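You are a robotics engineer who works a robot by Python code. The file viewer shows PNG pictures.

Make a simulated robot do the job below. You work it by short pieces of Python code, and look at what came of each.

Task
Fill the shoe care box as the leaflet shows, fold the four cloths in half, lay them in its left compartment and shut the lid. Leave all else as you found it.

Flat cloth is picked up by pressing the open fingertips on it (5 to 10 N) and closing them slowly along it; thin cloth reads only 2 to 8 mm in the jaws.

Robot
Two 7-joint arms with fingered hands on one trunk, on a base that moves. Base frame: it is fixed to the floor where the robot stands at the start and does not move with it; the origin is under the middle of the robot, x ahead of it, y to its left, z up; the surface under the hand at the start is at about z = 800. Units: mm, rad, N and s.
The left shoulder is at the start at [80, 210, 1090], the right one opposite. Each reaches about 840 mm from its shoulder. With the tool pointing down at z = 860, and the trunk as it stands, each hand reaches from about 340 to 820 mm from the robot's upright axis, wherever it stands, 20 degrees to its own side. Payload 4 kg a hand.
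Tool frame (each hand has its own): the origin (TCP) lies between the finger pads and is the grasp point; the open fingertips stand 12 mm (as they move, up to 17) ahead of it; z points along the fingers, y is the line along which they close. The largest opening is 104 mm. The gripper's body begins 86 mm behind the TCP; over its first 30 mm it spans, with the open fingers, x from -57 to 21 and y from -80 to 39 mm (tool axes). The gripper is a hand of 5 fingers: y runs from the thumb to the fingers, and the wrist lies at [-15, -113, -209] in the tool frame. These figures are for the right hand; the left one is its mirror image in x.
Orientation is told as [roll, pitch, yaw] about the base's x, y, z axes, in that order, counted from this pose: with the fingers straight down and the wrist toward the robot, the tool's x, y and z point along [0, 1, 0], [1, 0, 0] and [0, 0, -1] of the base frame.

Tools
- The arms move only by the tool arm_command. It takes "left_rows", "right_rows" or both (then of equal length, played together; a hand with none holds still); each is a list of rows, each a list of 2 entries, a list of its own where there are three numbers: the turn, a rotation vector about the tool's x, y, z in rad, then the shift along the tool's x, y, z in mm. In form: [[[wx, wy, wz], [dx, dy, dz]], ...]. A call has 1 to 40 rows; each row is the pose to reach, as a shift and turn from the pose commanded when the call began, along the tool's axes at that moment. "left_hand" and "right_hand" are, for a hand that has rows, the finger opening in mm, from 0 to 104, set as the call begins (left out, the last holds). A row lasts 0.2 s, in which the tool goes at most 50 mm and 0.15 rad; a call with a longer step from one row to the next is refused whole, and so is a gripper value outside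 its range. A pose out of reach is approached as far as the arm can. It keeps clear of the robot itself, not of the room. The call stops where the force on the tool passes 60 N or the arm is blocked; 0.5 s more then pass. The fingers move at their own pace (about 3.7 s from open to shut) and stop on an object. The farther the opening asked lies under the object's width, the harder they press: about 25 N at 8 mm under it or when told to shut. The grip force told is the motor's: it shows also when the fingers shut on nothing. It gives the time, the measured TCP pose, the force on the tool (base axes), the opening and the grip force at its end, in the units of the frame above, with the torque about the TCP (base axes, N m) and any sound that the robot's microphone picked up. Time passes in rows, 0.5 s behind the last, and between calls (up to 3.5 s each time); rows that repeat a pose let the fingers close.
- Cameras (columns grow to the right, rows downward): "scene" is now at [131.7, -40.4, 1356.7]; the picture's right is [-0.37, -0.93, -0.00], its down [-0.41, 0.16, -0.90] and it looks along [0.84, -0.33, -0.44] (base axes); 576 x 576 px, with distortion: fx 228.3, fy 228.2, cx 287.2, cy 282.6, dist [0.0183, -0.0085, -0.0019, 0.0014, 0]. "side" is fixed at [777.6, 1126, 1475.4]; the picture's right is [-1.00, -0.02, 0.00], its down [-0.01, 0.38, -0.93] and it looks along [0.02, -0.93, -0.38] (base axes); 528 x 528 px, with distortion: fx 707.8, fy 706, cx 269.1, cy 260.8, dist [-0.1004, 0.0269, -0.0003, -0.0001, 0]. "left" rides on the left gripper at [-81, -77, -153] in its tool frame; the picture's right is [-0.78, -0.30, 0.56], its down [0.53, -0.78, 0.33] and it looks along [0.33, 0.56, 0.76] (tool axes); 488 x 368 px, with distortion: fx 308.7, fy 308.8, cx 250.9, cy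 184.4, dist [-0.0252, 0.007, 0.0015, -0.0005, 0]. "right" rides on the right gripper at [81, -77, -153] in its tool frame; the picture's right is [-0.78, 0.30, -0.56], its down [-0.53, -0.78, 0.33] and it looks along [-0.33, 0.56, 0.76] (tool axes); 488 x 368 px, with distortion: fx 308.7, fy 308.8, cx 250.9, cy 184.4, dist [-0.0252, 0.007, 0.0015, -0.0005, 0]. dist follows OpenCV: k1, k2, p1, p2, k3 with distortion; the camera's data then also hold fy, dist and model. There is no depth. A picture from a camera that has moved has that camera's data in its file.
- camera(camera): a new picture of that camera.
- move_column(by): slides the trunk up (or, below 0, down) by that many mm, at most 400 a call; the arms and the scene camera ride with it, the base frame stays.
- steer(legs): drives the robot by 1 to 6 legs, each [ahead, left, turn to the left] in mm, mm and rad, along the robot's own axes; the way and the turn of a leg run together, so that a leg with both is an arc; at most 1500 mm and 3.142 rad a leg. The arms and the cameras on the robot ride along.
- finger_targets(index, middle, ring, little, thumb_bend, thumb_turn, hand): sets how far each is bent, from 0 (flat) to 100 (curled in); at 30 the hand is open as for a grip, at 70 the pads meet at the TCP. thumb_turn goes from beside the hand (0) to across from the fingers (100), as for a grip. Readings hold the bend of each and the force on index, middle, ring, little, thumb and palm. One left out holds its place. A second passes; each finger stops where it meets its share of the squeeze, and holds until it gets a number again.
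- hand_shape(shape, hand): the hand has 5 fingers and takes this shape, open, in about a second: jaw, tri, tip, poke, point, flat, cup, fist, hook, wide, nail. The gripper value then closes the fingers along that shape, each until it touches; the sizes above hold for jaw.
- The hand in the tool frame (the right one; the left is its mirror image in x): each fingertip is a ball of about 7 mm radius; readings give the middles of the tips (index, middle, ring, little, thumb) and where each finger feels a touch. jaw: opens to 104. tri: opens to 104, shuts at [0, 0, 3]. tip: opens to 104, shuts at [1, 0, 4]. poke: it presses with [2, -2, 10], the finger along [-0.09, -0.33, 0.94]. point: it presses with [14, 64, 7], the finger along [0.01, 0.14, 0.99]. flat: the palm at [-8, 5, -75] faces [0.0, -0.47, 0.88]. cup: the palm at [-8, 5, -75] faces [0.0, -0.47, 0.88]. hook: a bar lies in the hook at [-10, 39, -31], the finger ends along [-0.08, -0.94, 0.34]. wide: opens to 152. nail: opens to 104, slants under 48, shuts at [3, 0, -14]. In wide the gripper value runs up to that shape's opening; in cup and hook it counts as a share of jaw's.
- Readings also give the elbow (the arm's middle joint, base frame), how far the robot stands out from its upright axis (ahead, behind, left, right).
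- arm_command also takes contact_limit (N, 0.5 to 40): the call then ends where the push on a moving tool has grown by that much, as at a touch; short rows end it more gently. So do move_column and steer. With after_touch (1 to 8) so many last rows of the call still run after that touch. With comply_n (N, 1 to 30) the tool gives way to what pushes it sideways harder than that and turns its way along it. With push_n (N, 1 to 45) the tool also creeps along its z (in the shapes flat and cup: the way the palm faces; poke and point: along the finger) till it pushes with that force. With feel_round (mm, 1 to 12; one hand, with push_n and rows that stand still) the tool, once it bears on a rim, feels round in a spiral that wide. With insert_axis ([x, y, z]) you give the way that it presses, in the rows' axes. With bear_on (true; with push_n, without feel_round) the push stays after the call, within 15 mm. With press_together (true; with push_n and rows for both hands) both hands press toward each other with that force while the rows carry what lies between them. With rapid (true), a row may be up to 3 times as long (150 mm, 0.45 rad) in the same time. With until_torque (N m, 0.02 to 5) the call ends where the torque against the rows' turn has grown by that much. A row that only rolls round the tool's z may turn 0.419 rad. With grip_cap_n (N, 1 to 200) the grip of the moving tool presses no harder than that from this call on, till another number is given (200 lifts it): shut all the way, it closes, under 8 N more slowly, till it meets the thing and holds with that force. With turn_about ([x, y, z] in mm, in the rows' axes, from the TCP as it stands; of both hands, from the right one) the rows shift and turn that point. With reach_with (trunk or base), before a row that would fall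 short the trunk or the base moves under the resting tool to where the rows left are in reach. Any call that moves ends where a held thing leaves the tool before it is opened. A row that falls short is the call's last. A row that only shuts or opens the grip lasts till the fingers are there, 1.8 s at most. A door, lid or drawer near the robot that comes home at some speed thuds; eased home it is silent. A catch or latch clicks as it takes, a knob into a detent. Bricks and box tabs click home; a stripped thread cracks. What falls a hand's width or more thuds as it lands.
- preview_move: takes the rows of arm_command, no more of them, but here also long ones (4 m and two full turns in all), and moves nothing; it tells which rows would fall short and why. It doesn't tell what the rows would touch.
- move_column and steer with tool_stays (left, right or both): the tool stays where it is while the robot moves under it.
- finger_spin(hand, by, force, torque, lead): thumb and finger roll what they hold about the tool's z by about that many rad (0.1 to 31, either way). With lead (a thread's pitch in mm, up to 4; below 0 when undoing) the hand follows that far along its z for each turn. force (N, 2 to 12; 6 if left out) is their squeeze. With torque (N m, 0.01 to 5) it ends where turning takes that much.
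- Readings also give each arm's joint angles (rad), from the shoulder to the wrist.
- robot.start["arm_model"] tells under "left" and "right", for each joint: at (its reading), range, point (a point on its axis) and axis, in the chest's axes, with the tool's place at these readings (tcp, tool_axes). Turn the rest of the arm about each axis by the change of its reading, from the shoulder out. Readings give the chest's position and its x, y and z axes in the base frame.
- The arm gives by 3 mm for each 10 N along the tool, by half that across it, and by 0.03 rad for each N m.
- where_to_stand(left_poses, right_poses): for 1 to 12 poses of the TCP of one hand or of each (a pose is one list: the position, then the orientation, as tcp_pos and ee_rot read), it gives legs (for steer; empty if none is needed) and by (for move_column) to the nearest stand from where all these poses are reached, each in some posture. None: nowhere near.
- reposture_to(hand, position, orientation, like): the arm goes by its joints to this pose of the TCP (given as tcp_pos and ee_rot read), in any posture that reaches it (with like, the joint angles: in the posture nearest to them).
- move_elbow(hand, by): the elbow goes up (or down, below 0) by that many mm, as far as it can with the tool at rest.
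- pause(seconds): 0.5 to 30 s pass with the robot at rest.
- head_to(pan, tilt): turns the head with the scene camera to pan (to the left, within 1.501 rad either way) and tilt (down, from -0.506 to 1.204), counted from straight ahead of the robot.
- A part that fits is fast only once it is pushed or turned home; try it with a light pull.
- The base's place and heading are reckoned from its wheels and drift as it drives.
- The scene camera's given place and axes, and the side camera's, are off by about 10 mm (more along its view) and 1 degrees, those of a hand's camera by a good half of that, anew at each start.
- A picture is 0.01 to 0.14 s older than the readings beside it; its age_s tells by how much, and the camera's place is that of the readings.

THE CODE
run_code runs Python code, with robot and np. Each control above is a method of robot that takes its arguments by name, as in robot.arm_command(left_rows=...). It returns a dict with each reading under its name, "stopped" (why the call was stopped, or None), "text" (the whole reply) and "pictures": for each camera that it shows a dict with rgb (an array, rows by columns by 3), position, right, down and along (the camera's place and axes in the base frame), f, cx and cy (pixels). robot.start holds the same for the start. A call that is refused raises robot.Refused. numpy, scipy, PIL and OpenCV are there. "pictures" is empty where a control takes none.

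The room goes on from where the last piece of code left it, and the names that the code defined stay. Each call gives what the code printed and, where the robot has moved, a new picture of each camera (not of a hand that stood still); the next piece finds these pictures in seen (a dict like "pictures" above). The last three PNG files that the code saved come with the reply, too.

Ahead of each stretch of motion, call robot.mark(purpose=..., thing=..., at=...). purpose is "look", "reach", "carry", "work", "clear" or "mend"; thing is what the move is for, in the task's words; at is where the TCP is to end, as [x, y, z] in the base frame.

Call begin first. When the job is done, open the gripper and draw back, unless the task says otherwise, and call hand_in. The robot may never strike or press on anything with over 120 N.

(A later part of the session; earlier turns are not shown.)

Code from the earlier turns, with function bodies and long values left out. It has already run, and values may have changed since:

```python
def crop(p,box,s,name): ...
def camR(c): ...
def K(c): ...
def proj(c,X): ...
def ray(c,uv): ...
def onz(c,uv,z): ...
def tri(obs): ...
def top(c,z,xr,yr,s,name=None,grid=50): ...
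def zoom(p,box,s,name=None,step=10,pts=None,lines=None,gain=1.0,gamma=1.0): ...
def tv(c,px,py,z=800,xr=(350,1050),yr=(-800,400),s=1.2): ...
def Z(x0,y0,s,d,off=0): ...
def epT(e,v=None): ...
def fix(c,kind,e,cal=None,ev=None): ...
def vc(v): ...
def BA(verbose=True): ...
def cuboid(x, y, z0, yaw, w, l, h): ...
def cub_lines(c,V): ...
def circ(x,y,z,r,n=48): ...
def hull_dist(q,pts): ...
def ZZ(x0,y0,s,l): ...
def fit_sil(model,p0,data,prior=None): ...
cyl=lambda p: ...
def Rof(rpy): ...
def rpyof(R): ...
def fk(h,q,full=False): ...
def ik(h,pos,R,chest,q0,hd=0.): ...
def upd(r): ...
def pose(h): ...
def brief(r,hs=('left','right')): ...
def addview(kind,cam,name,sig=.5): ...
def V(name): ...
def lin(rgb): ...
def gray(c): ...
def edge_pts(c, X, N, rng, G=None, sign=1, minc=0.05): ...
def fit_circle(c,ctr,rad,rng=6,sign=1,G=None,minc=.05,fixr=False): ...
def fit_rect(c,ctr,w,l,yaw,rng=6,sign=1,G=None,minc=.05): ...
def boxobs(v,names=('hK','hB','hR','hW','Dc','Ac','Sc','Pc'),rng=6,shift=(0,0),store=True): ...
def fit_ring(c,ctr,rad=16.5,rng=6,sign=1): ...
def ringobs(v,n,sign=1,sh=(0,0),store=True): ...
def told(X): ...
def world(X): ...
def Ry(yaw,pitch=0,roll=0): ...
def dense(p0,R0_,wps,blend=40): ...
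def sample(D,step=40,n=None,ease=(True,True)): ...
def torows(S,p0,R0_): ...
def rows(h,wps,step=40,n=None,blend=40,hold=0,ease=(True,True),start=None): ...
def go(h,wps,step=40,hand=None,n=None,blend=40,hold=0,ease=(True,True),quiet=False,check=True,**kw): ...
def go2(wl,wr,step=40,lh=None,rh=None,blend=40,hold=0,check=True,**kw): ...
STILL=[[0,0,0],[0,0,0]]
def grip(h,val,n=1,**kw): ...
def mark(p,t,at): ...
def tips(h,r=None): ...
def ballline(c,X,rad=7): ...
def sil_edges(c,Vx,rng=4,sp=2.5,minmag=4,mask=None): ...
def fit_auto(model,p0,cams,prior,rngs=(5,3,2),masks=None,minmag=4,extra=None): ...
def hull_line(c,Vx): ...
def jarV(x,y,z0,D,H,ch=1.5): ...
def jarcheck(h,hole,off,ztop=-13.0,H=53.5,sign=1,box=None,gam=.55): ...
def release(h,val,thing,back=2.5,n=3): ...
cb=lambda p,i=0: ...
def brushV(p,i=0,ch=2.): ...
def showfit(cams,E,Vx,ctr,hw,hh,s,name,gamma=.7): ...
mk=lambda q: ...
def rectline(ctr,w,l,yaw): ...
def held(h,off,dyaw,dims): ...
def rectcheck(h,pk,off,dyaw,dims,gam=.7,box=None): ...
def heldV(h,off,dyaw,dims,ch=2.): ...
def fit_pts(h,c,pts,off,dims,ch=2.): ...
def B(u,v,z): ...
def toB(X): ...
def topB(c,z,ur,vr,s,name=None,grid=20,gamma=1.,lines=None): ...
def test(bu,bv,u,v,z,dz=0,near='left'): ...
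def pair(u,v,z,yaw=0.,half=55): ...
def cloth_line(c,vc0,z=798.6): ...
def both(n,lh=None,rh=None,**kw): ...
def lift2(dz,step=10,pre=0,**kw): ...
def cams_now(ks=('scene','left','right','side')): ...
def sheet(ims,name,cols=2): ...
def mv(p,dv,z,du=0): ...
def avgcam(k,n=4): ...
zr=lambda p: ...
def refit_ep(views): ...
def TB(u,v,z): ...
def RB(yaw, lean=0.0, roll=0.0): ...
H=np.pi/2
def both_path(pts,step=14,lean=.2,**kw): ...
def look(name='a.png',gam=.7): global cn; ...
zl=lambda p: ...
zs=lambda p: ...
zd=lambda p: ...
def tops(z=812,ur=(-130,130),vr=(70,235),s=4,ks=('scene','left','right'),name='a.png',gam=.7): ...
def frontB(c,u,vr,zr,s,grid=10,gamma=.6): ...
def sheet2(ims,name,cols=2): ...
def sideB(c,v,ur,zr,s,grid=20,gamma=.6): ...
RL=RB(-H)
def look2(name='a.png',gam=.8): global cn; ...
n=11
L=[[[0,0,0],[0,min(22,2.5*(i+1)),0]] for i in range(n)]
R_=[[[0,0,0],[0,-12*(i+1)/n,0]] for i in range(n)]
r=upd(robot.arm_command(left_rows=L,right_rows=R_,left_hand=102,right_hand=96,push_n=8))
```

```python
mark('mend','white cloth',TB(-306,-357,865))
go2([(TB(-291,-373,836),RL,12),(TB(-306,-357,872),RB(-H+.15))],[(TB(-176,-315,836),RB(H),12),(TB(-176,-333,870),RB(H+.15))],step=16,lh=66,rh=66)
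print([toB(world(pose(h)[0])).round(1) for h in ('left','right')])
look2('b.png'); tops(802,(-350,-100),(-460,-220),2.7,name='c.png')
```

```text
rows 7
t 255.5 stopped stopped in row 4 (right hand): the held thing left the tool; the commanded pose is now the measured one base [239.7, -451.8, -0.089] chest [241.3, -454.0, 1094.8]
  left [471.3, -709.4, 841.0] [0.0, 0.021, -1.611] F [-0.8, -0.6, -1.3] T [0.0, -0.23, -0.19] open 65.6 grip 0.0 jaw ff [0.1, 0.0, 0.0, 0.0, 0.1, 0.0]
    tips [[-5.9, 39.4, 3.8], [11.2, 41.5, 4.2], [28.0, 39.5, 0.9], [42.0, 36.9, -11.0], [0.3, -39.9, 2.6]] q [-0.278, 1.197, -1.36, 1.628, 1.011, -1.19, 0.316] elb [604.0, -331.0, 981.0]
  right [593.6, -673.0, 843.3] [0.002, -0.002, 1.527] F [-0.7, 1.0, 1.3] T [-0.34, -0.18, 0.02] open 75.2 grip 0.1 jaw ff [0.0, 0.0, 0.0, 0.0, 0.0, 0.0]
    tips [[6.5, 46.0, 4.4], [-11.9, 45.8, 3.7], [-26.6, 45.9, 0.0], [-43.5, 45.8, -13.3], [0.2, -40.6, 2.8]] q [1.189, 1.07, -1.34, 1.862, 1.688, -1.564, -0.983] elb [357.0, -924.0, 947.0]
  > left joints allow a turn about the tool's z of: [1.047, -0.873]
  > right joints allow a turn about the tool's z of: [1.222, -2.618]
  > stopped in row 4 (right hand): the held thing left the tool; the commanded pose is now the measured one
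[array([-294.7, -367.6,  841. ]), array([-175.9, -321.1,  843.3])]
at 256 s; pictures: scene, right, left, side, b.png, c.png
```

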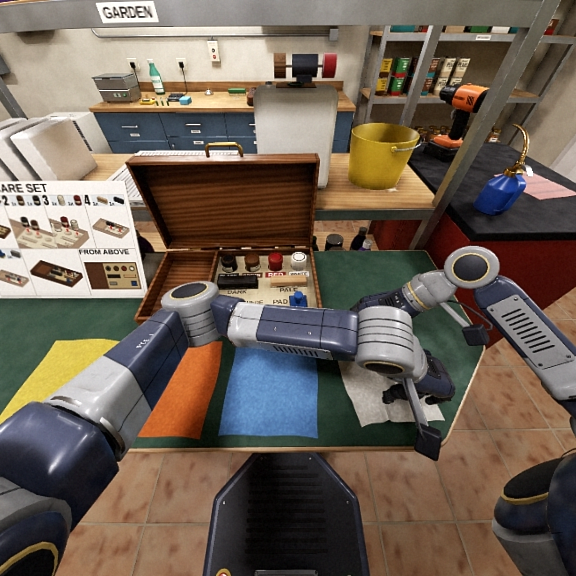

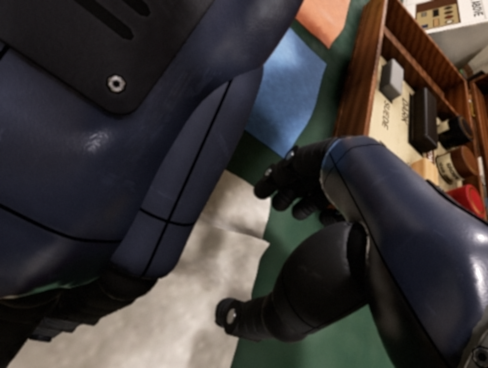

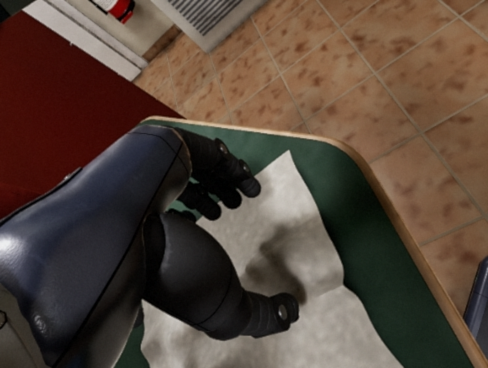

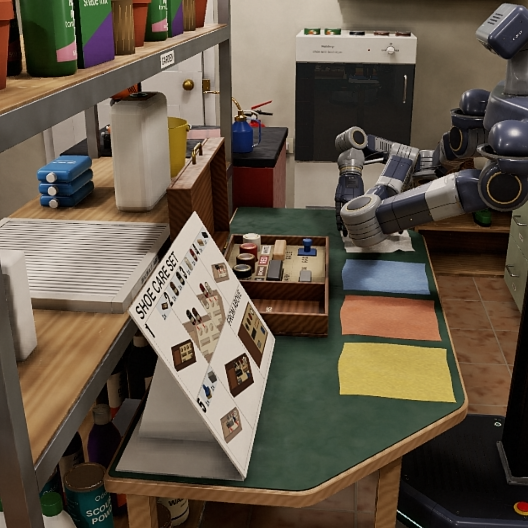

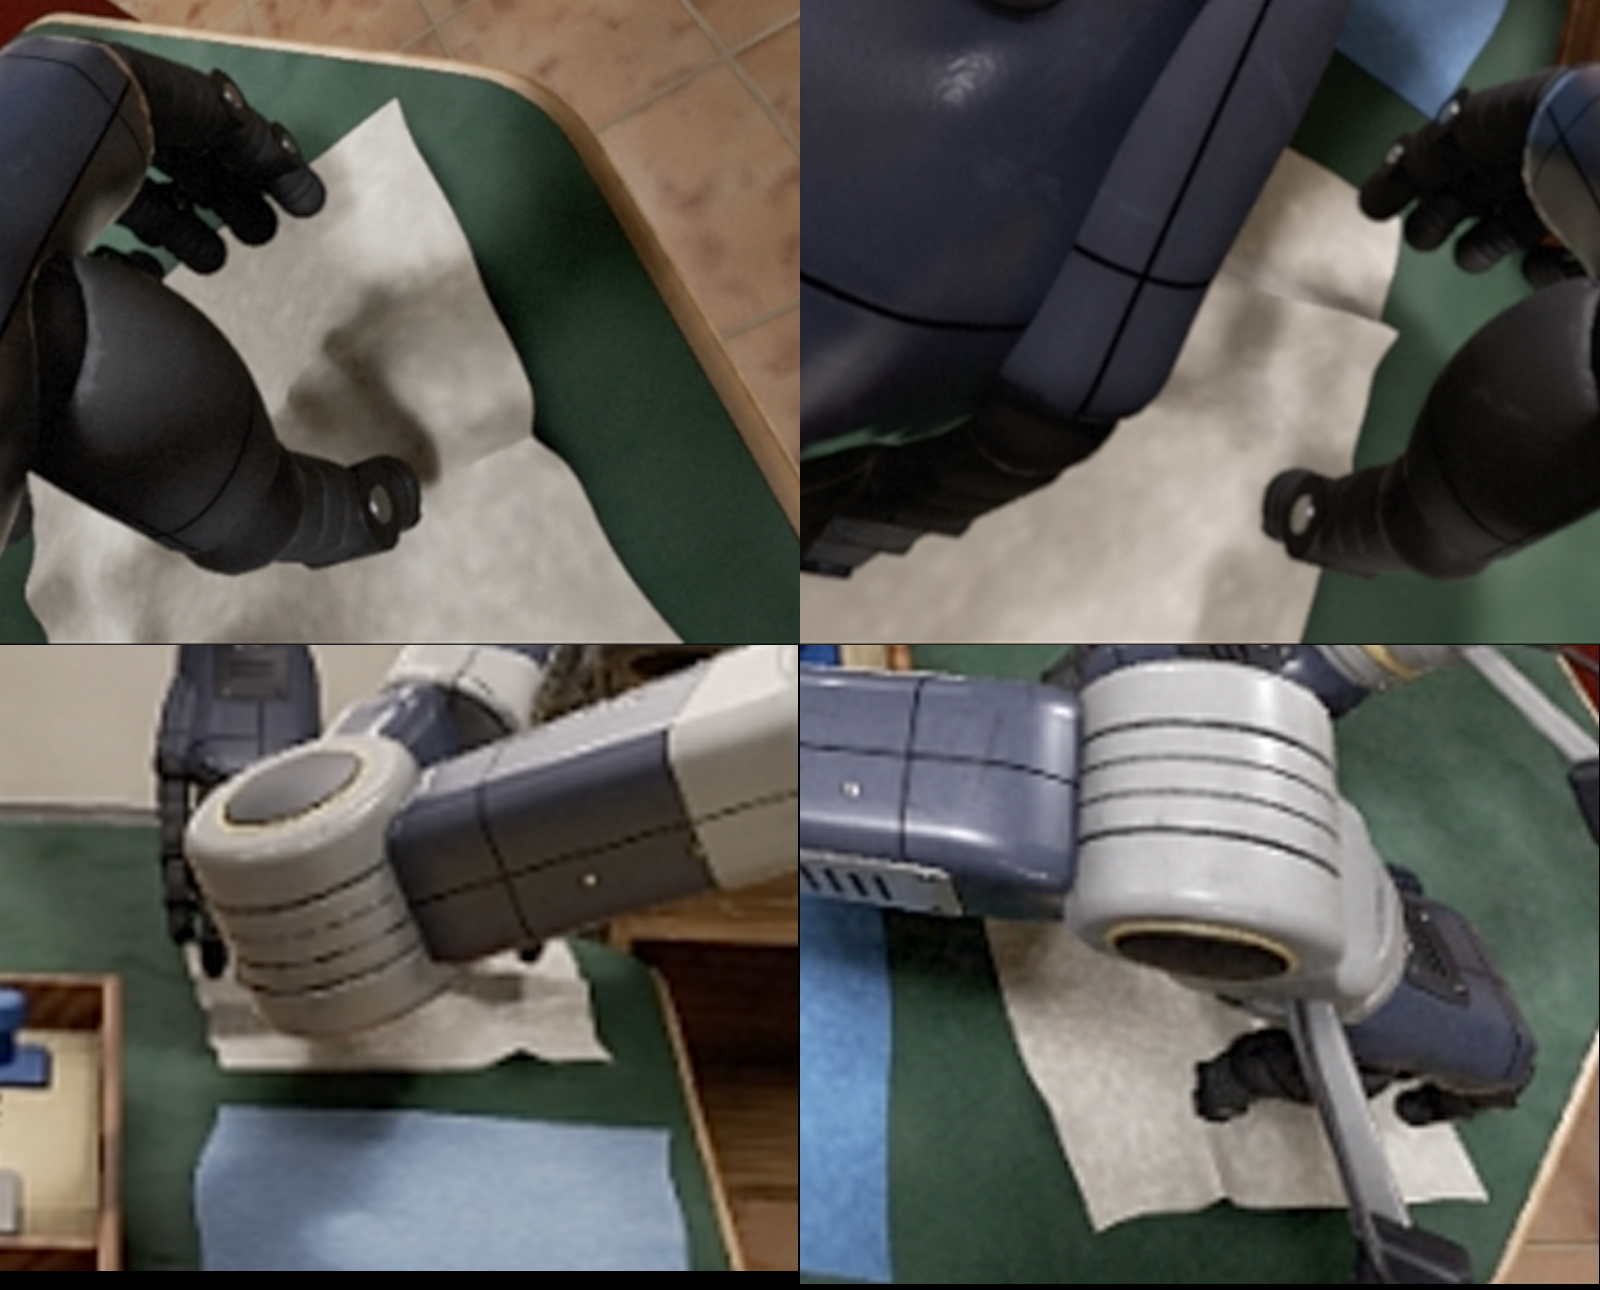

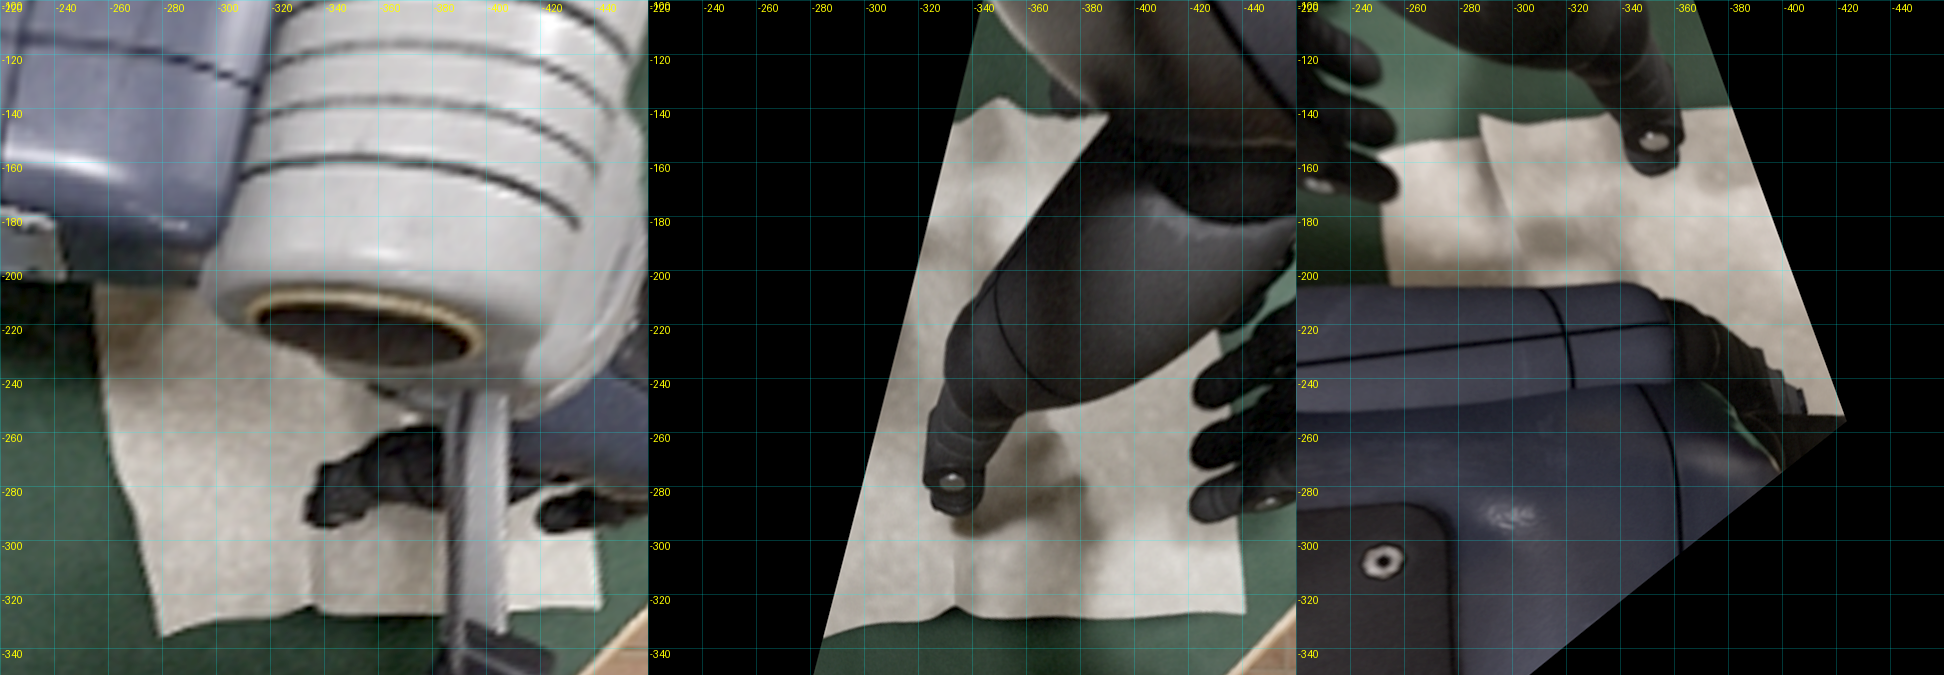

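```python
mark('mend','white cloth',TB(-308,-356,812))
RL=RB(-H+.08); RR=RB(H+.08)
go2([(TB(-307,-356,832),RL,8),(TB(-308,-356,814),RL)],[(TB(-176,-333,832),RR,8),(TB(-176,-333,814),RR)],step=9,lh=52,rh=56)
both(3,push_n=9)
both(3,lh=76,push_n=8)
print([toB(world(pose(h)[0])).round(1) for h in ('left','right')])
look2('b.png'); tops(802,(-350,-100),(-460,-220),2.7,name='c.png')
```

```text
rows 7
t 257.3 stopped None base [239.7, -451.7, -0.089] chest [241.2, -453.9, 1094.9]
  left [458.8, -696.5, 814.3] [0.004, 0.005, -1.58] F [-1.1, -0.4, 1.5] T [0.16, -0.28, -0.06] open 52.2 grip 0.2 jaw ff [0.0, 0.0, 0.0, 0.0, 0.0, 0.0]
    tips [[-6.3, 33.1, 3.7], [10.8, 33.6, 3.7], [28.4, 34.3, 1.4], [42.1, 36.1, -12.6], [-0.6, -33.3, 3.4]] q [-0.237, 1.114, -1.424, 1.702, 0.885, -1.164, 0.398] elb [597.0, -317.0, 960.0]
  right [592.5, -684.6, 814.3] [0.0, 0.003, 1.569] F [-0.3, -0.5, 2.3] T [0.04, -0.15, 0.24] open 56.2 grip 0.2 jaw ff [0.0, 0.0, 0.0, 0.0, 0.0, 0.0]
    tips [[5.6, 34.6, 4.7], [-11.3, 35.2, 4.0], [-26.5, 35.2, 0.1], [-43.3, 37.4, -11.8], [-0.2, -36.6, 3.1]] q [1.223, 1.018, -1.396, 1.815, 1.642, -1.571, -1.105] elb [346.0, -918.0, 934.0]
  > left joints allow a turn about the tool's z of: [1.571, -0.873]
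  > right joints allow a turn about the tool's z of: [1.571, -2.443]
t 258.2 stopped None base [239.7, -451.7, -0.089] chest [240.7, -453.3, 1095.1]
  left [458.6, -696.7, 811.8] [0.003, 0.0, -1.58] F [-0.2, -0.4, 8.2] T [0.18, -0.19, -0.11] open 52.2 grip 0.1 jaw ff [0.1, 0.0, 0.0, 0.1, 0.0, 0.0]
    tips [[-6.3, 33.1, 3.7], [10.8, 33.6, 3.7], [28.4, 34.3, 1.4], [42.1, 36.1, -12.6], [-0.6, -33.3, 3.4]] q [-0.236, 1.107, -1.428, 1.698, 0.876, -1.154, 0.396] elb [597.0, -316.0, 958.0]
  right [592.2, -684.2, 812.0] [-0.003, 0.0, 1.567] F [-0.9, 0.6, 6.6] T [0.02, -0.31, 0.12] open 56.0 grip 0.0 jaw ff [0.0, 0.0, 0.0, 0.0, 0.1, 0.0]
    tips [[5.6, 34.6, 4.7], [-10.4, 35.0, 3.1], [-26.5, 35.2, 0.1], [-43.3, 37.4, -11.8], [-0.2, -36.6, 3.1]] q [1.229, 1.011, -1.401, 1.813, 1.637, -1.567, -1.114] elb [344.0, -917.0, 933.0]
  > left joints allow a turn about the tool's z of: [1.571, -0.873]
  > right joints allow a turn about the tool's z of: [1.571, -2.443]
t 259.7 stopped None base [239.7, -451.8, -0.089] chest [240.4, -453.1, 1095.0]
  left [458.6, -696.8, 811.8] [0.003, 0.002, -1.58] F [-1.0, -1.1, 7.5] T [0.21, -0.23, -0.05] open 66.2 grip 2.6 jaw ff [0.0, 0.0, 0.0, 0.0, 0.0, 0.1]
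    tips [[-6.1, 40.8, 4.4], [11.5, 39.5, 3.8], [28.4, 37.6, 0.6], [41.7, 39.7, -12.1], [0.3, -36.7, 4.1]] q [-0.236, 1.107, -1.428, 1.696, 0.88, -1.155, 0.394] elb [597.0, -317.0, 958.0]
  right [592.5, -684.5, 812.0] [-0.005, -0.003, 1.567] F [-1.0, 0.9, 8.6] T [0.1, -0.38, 0.1] open 55.8 grip 0.1 jaw ff [0.0, 0.0, 0.0, 0.0, 0.0, 0.0]
    tips [[5.6, 34.6, 4.7], [-10.9, 35.0, 4.3], [-26.5, 35.2, 0.1], [-43.3, 37.4, -11.8], [-0.2, -36.6, 3.1]] q [1.23, 1.007, -1.4, 1.812, 1.639, -1.567, -1.119] elb [344.0, -917.0, 932.0]
  > left joints allow a turn about the tool's z of: [1.571, -0.873]
  > right joints allow a turn about the tool's z of: [1.571, -2.443]
[array([-308.4, -356.1,  811.8]), array([-176. , -332.6,  812. ])]
at 260 s; pictures: scene, right, left, side, b.png, c.png
```

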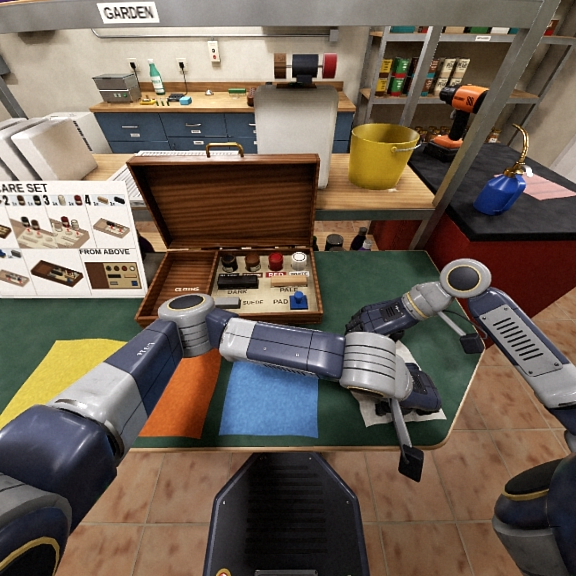

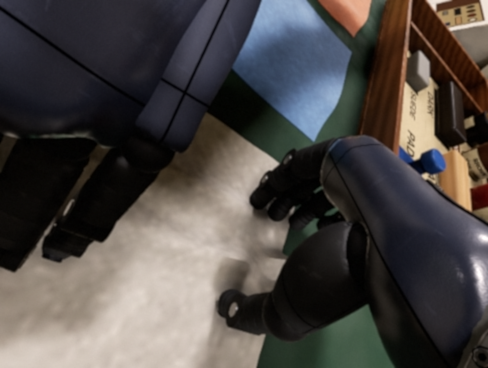

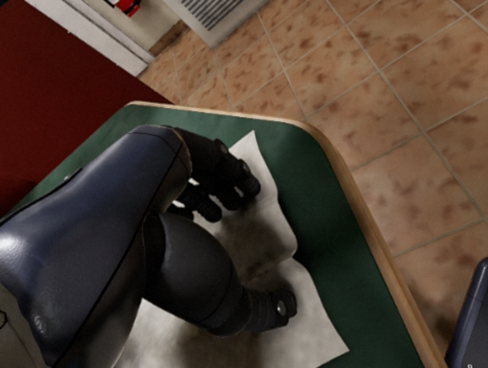

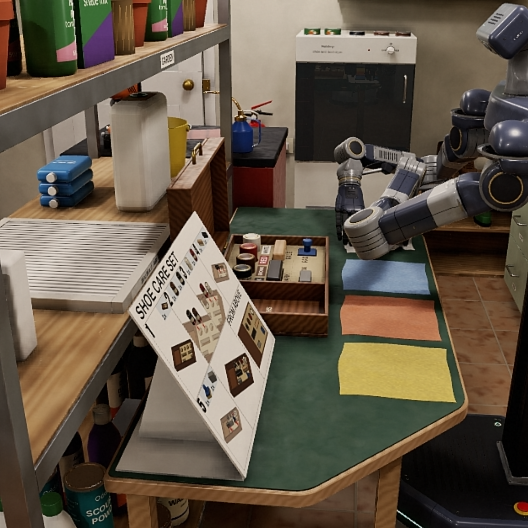

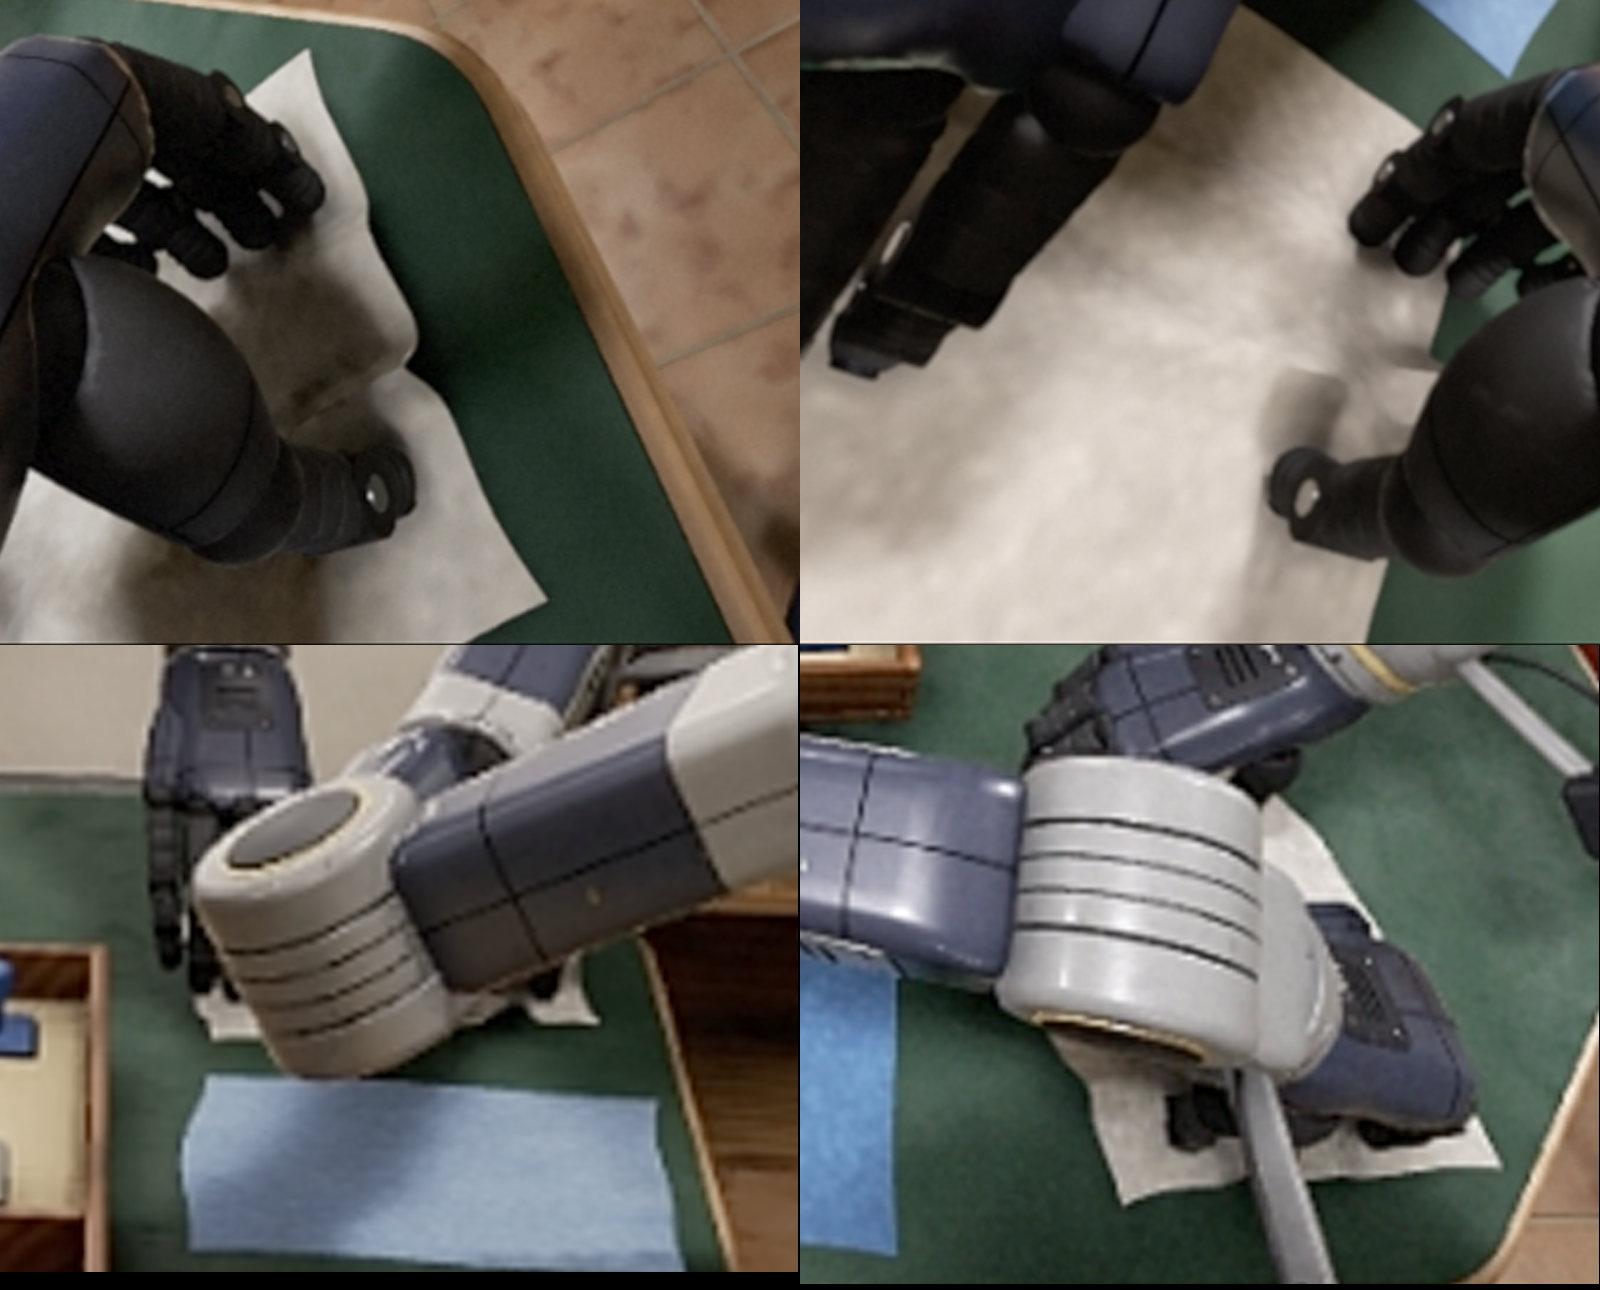

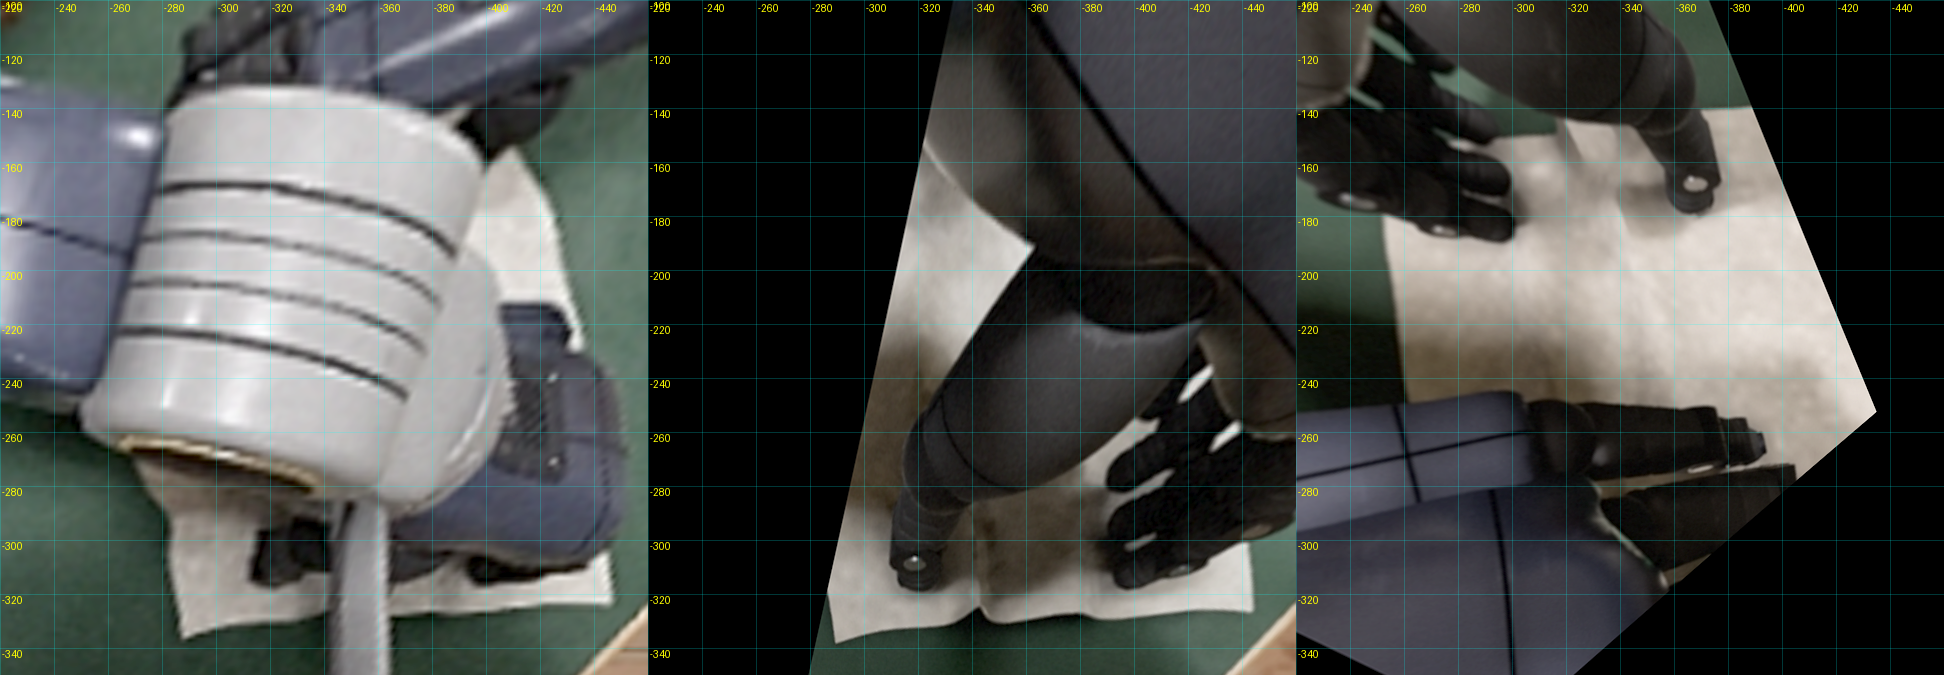

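```python
mark('mend','white cloth',TB(-308,-364,812))
n=6
L=[[[0,0,0],[0,8*(i+1)/n,0]] for i in range(n)]
r=upd(robot.arm_command(left_rows=L,right_rows=[STILL]*n,left_hand=104,right_hand=86,push_n=7)); brief(r)
print([toB(world(pose(h)[0])).round(1) for h in ('left','right')])
look2('b.png'); tops(802,(-350,-100),(-470,-230),2.7,name='c.png')
```

```text
t 261.4 stopped None base [239.7, -451.8, -0.089] chest [240.5, -453.6, 1095.0]
  left [458.9, -705.4, 809.9] [0.002, -0.009, -1.578] F [-0.3, -0.3, 3.2] T [-0.32, -0.21, -0.14] open 97.6 grip 0.1 jaw ff [0.0, 0.0, 0.0, 0.1, 0.0, 0.0]
    tips [[-6.0, 56.8, 3.3], [10.5, 61.1, 3.1], [28.2, 59.8, 0.3], [41.8, 56.2, -19.2], [-0.1, -60.2, 1.4]] q [-0.255, 1.103, -1.422, 1.67, 0.871, -1.136, 0.391] elb [595.0, -321.0, 957.0]
  right [591.9, -685.5, 812.3] [-0.002, 0.004, 1.569] F [-0.3, -0.3, 9.9] T [-0.11, -0.14, 0.14] open 80.8 grip 4.3 jaw ff [0.0, 0.0, 0.0, 0.0, 0.0, 0.0]
    tips [[5.9, 44.2, 5.1], [-11.3, 54.7, 4.1], [-27.4, 48.1, 0.1], [-42.8, 50.3, -14.6], [0.1, -38.3, 3.7]] q [1.229, 1.011, -1.398, 1.813, 1.637, -1.571, -1.114] elb [344.0, -918.0, 933.0]
  > left joints allow a turn about the tool's z of: [1.396, -0.873]
  > right joints allow a turn about the tool's z of: [1.571, -2.443]
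[array([-307.4, -364.7,  809.9]), array([-176.5, -333.7,  812.3])]
at 262 s; pictures: scene, right, left, side, b.png, c.png
```

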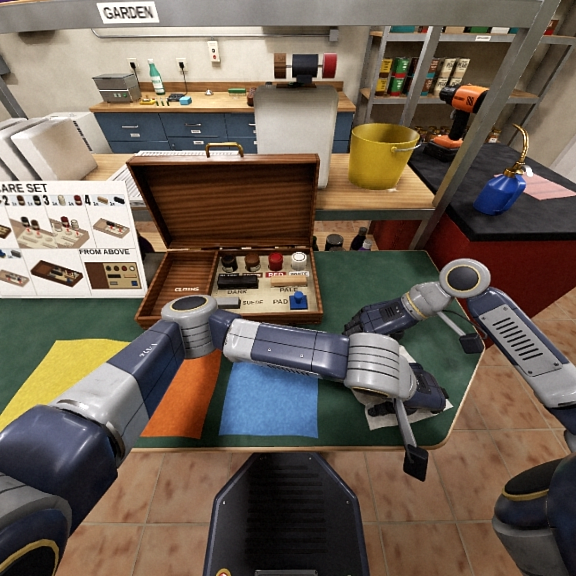

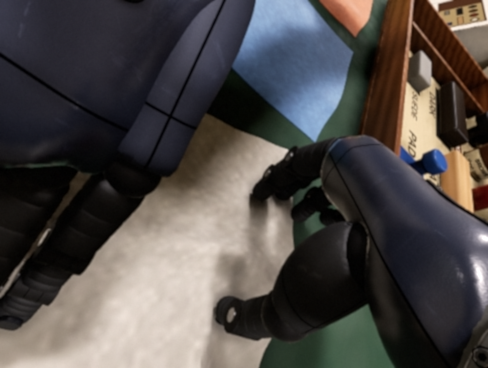

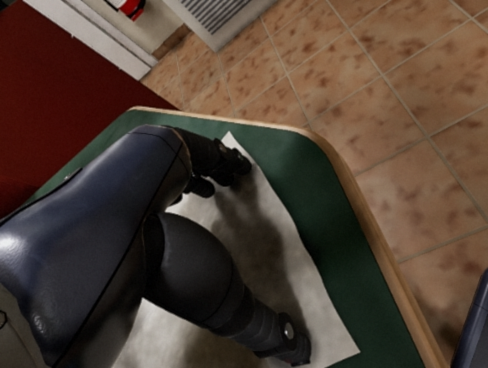

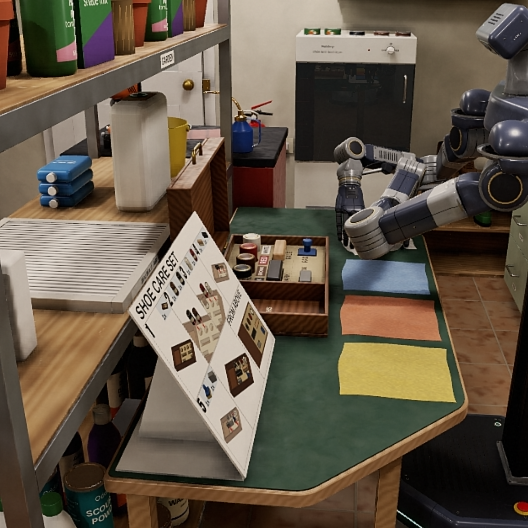

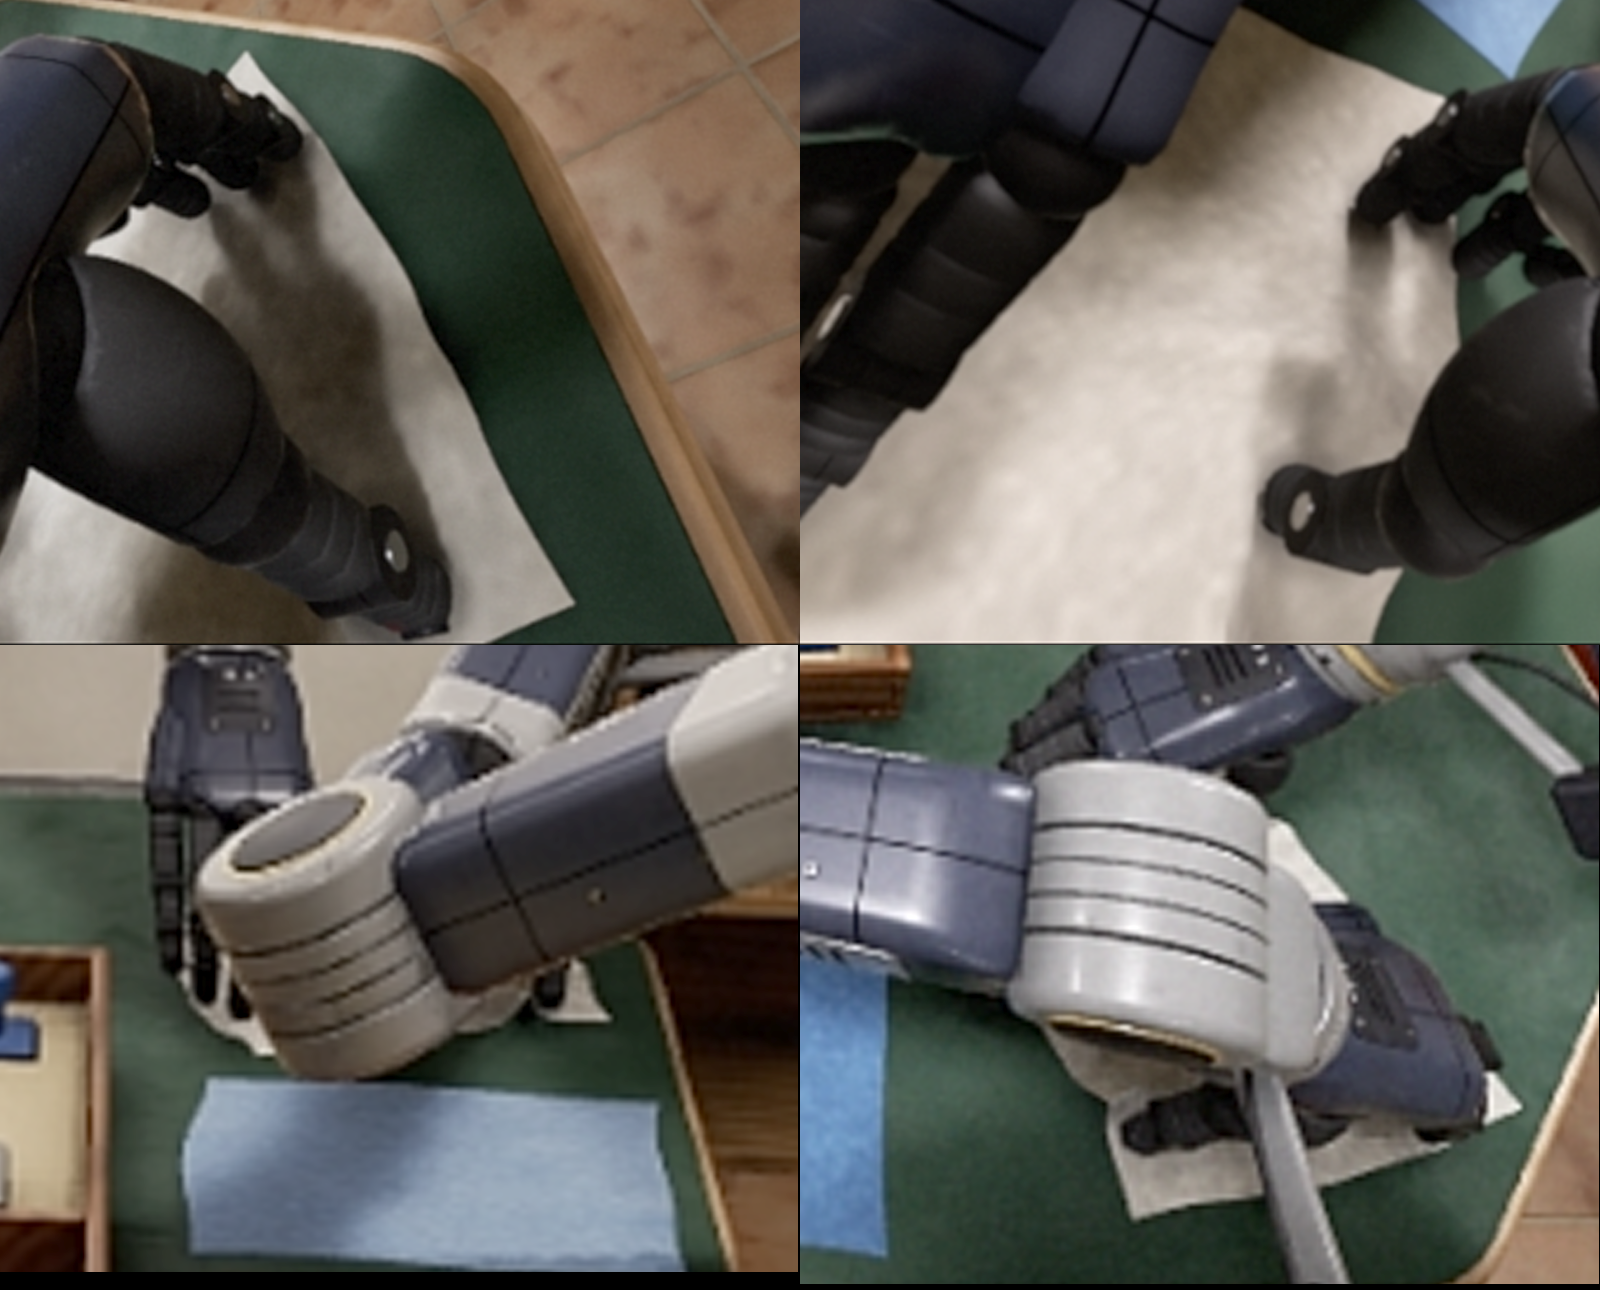

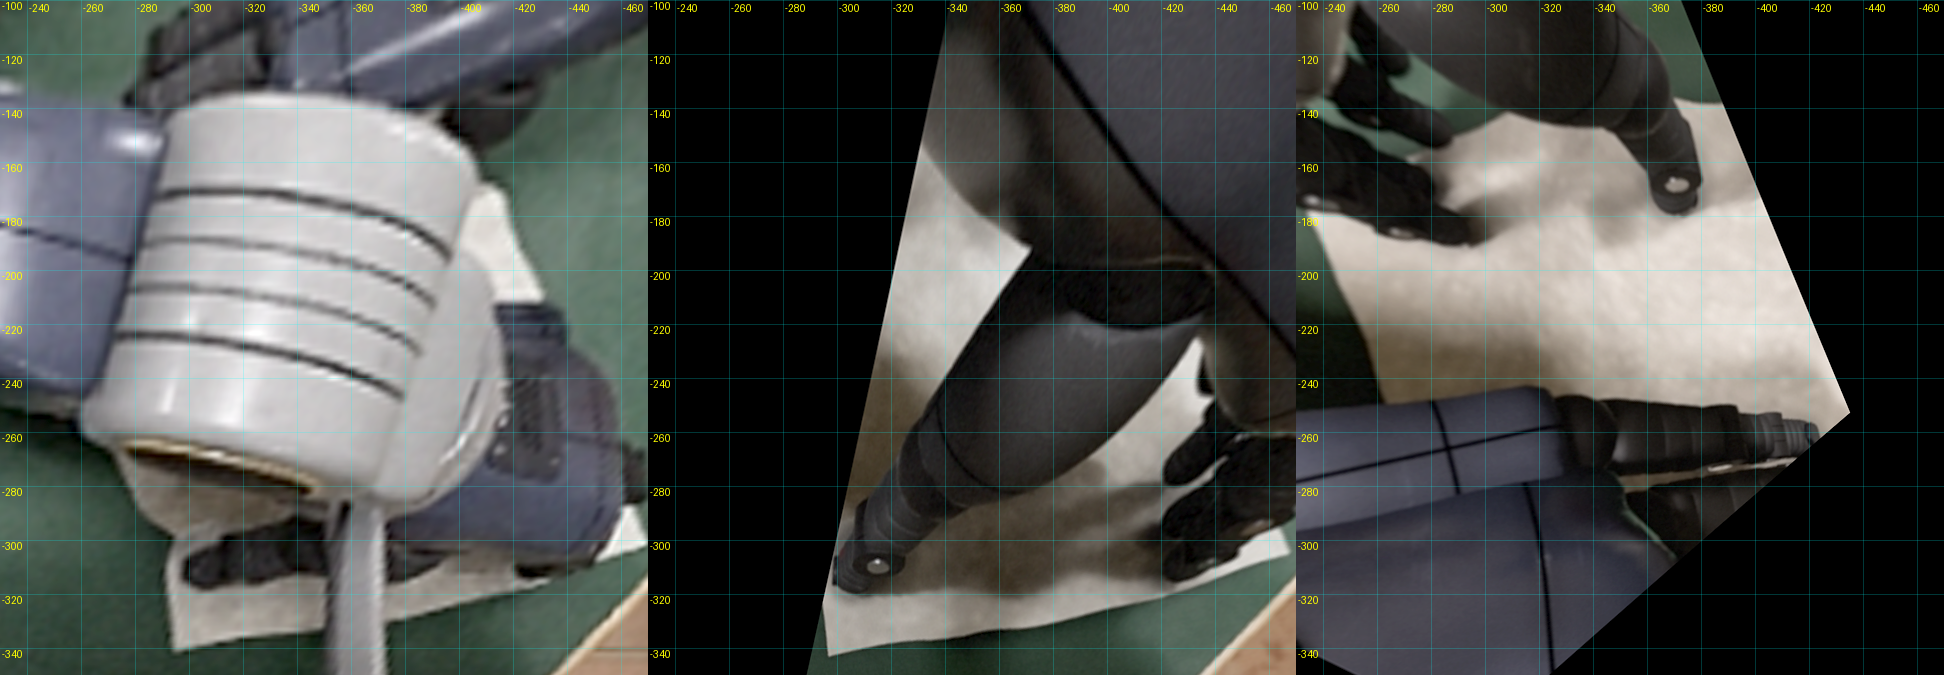

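```python
mark('mend','white cloth',TB(-304,-375,812))
RL=RB(-H+.33); RR=RB(H+.33)
def go2c(wl,wr,tries=2,**kw):
    # finishes the way if a false lost-load signal ends the call early
    r=go2(wl,wr,**kw)
    if r['stopped'] and 'left the tool' in r['stopped']: print('!! stopped early')
    return r
r=go2c([(TB(-307,-365,826),RB(-H+.1),8),(TB(-304,-375,832),RL)],[(TB(-176.5,-333,826),RB(H+.1),8),(TB(-175,-325,832),RR)],step=16,lh=62,rh=62,hold=1)
print([toB(world(pose(h)[0])).round(1) for h in ('left','right')])
look2('b.png'); tops(802,(-350,-100),(-470,-230),2.7,name='c.png')
```

```text
rows 8
t 263.1 stopped stopped in row 3 (right hand): the held thing left the tool; the commanded pose is now the measured one base [239.7, -451.7, -0.089] chest [241.2, -453.9, 1094.8]
  left [460.4, -707.2, 825.1] [0.002, 0.009, -1.503] F [-0.8, 0.9, -0.3] T [-0.2, -0.19, -0.04] open 66.0 grip 3.9 jaw ff [0.0, 0.1, 0.0, 0.0, 0.1, 0.1]
    tips [[-5.8, 36.7, 3.8], [11.0, 37.9, 4.1], [28.2, 39.2, 0.4], [43.1, 40.2, -11.4], [0.3, -43.1, 3.8]] q [-0.291, 1.134, -1.386, 1.679, 0.852, -1.215, 0.49] elb [596.0, -332.0, 965.0]
  right [592.9, -682.0, 824.6] [0.0, -0.004, 1.635] F [0.3, -0.8, 0.1] T [0.17, -0.03, 0.07] open 60.4 grip 0.1 jaw ff [0.0, 0.0, 0.1, 0.0, 0.0, 0.0]
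    tips [[5.9, 37.9, 4.5], [-11.0, 38.8, 3.8], [-26.8, 38.8, 0.2], [-42.2, 41.8, -11.8], [0.1, -38.2, 3.3]] q [1.183, 1.04, -1.363, 1.798, 1.684, -1.611, -1.136] elb [357.0, -919.0, 940.0]
  > left joints allow a turn about the tool's z of: [1.571, -0.698]
  > right joints allow a turn about the tool's z of: [1.571, -2.443]
  > stopped in row 3 (right hand): the held thing left the tool; the commanded pose is now the measured one
!! stopped early
[array([-305.7, -366.3,  825.1]), array([-175.8, -330.1,  824.6])]
at 263 s; pictures: scene, right, left, side, b.png, c.png
```

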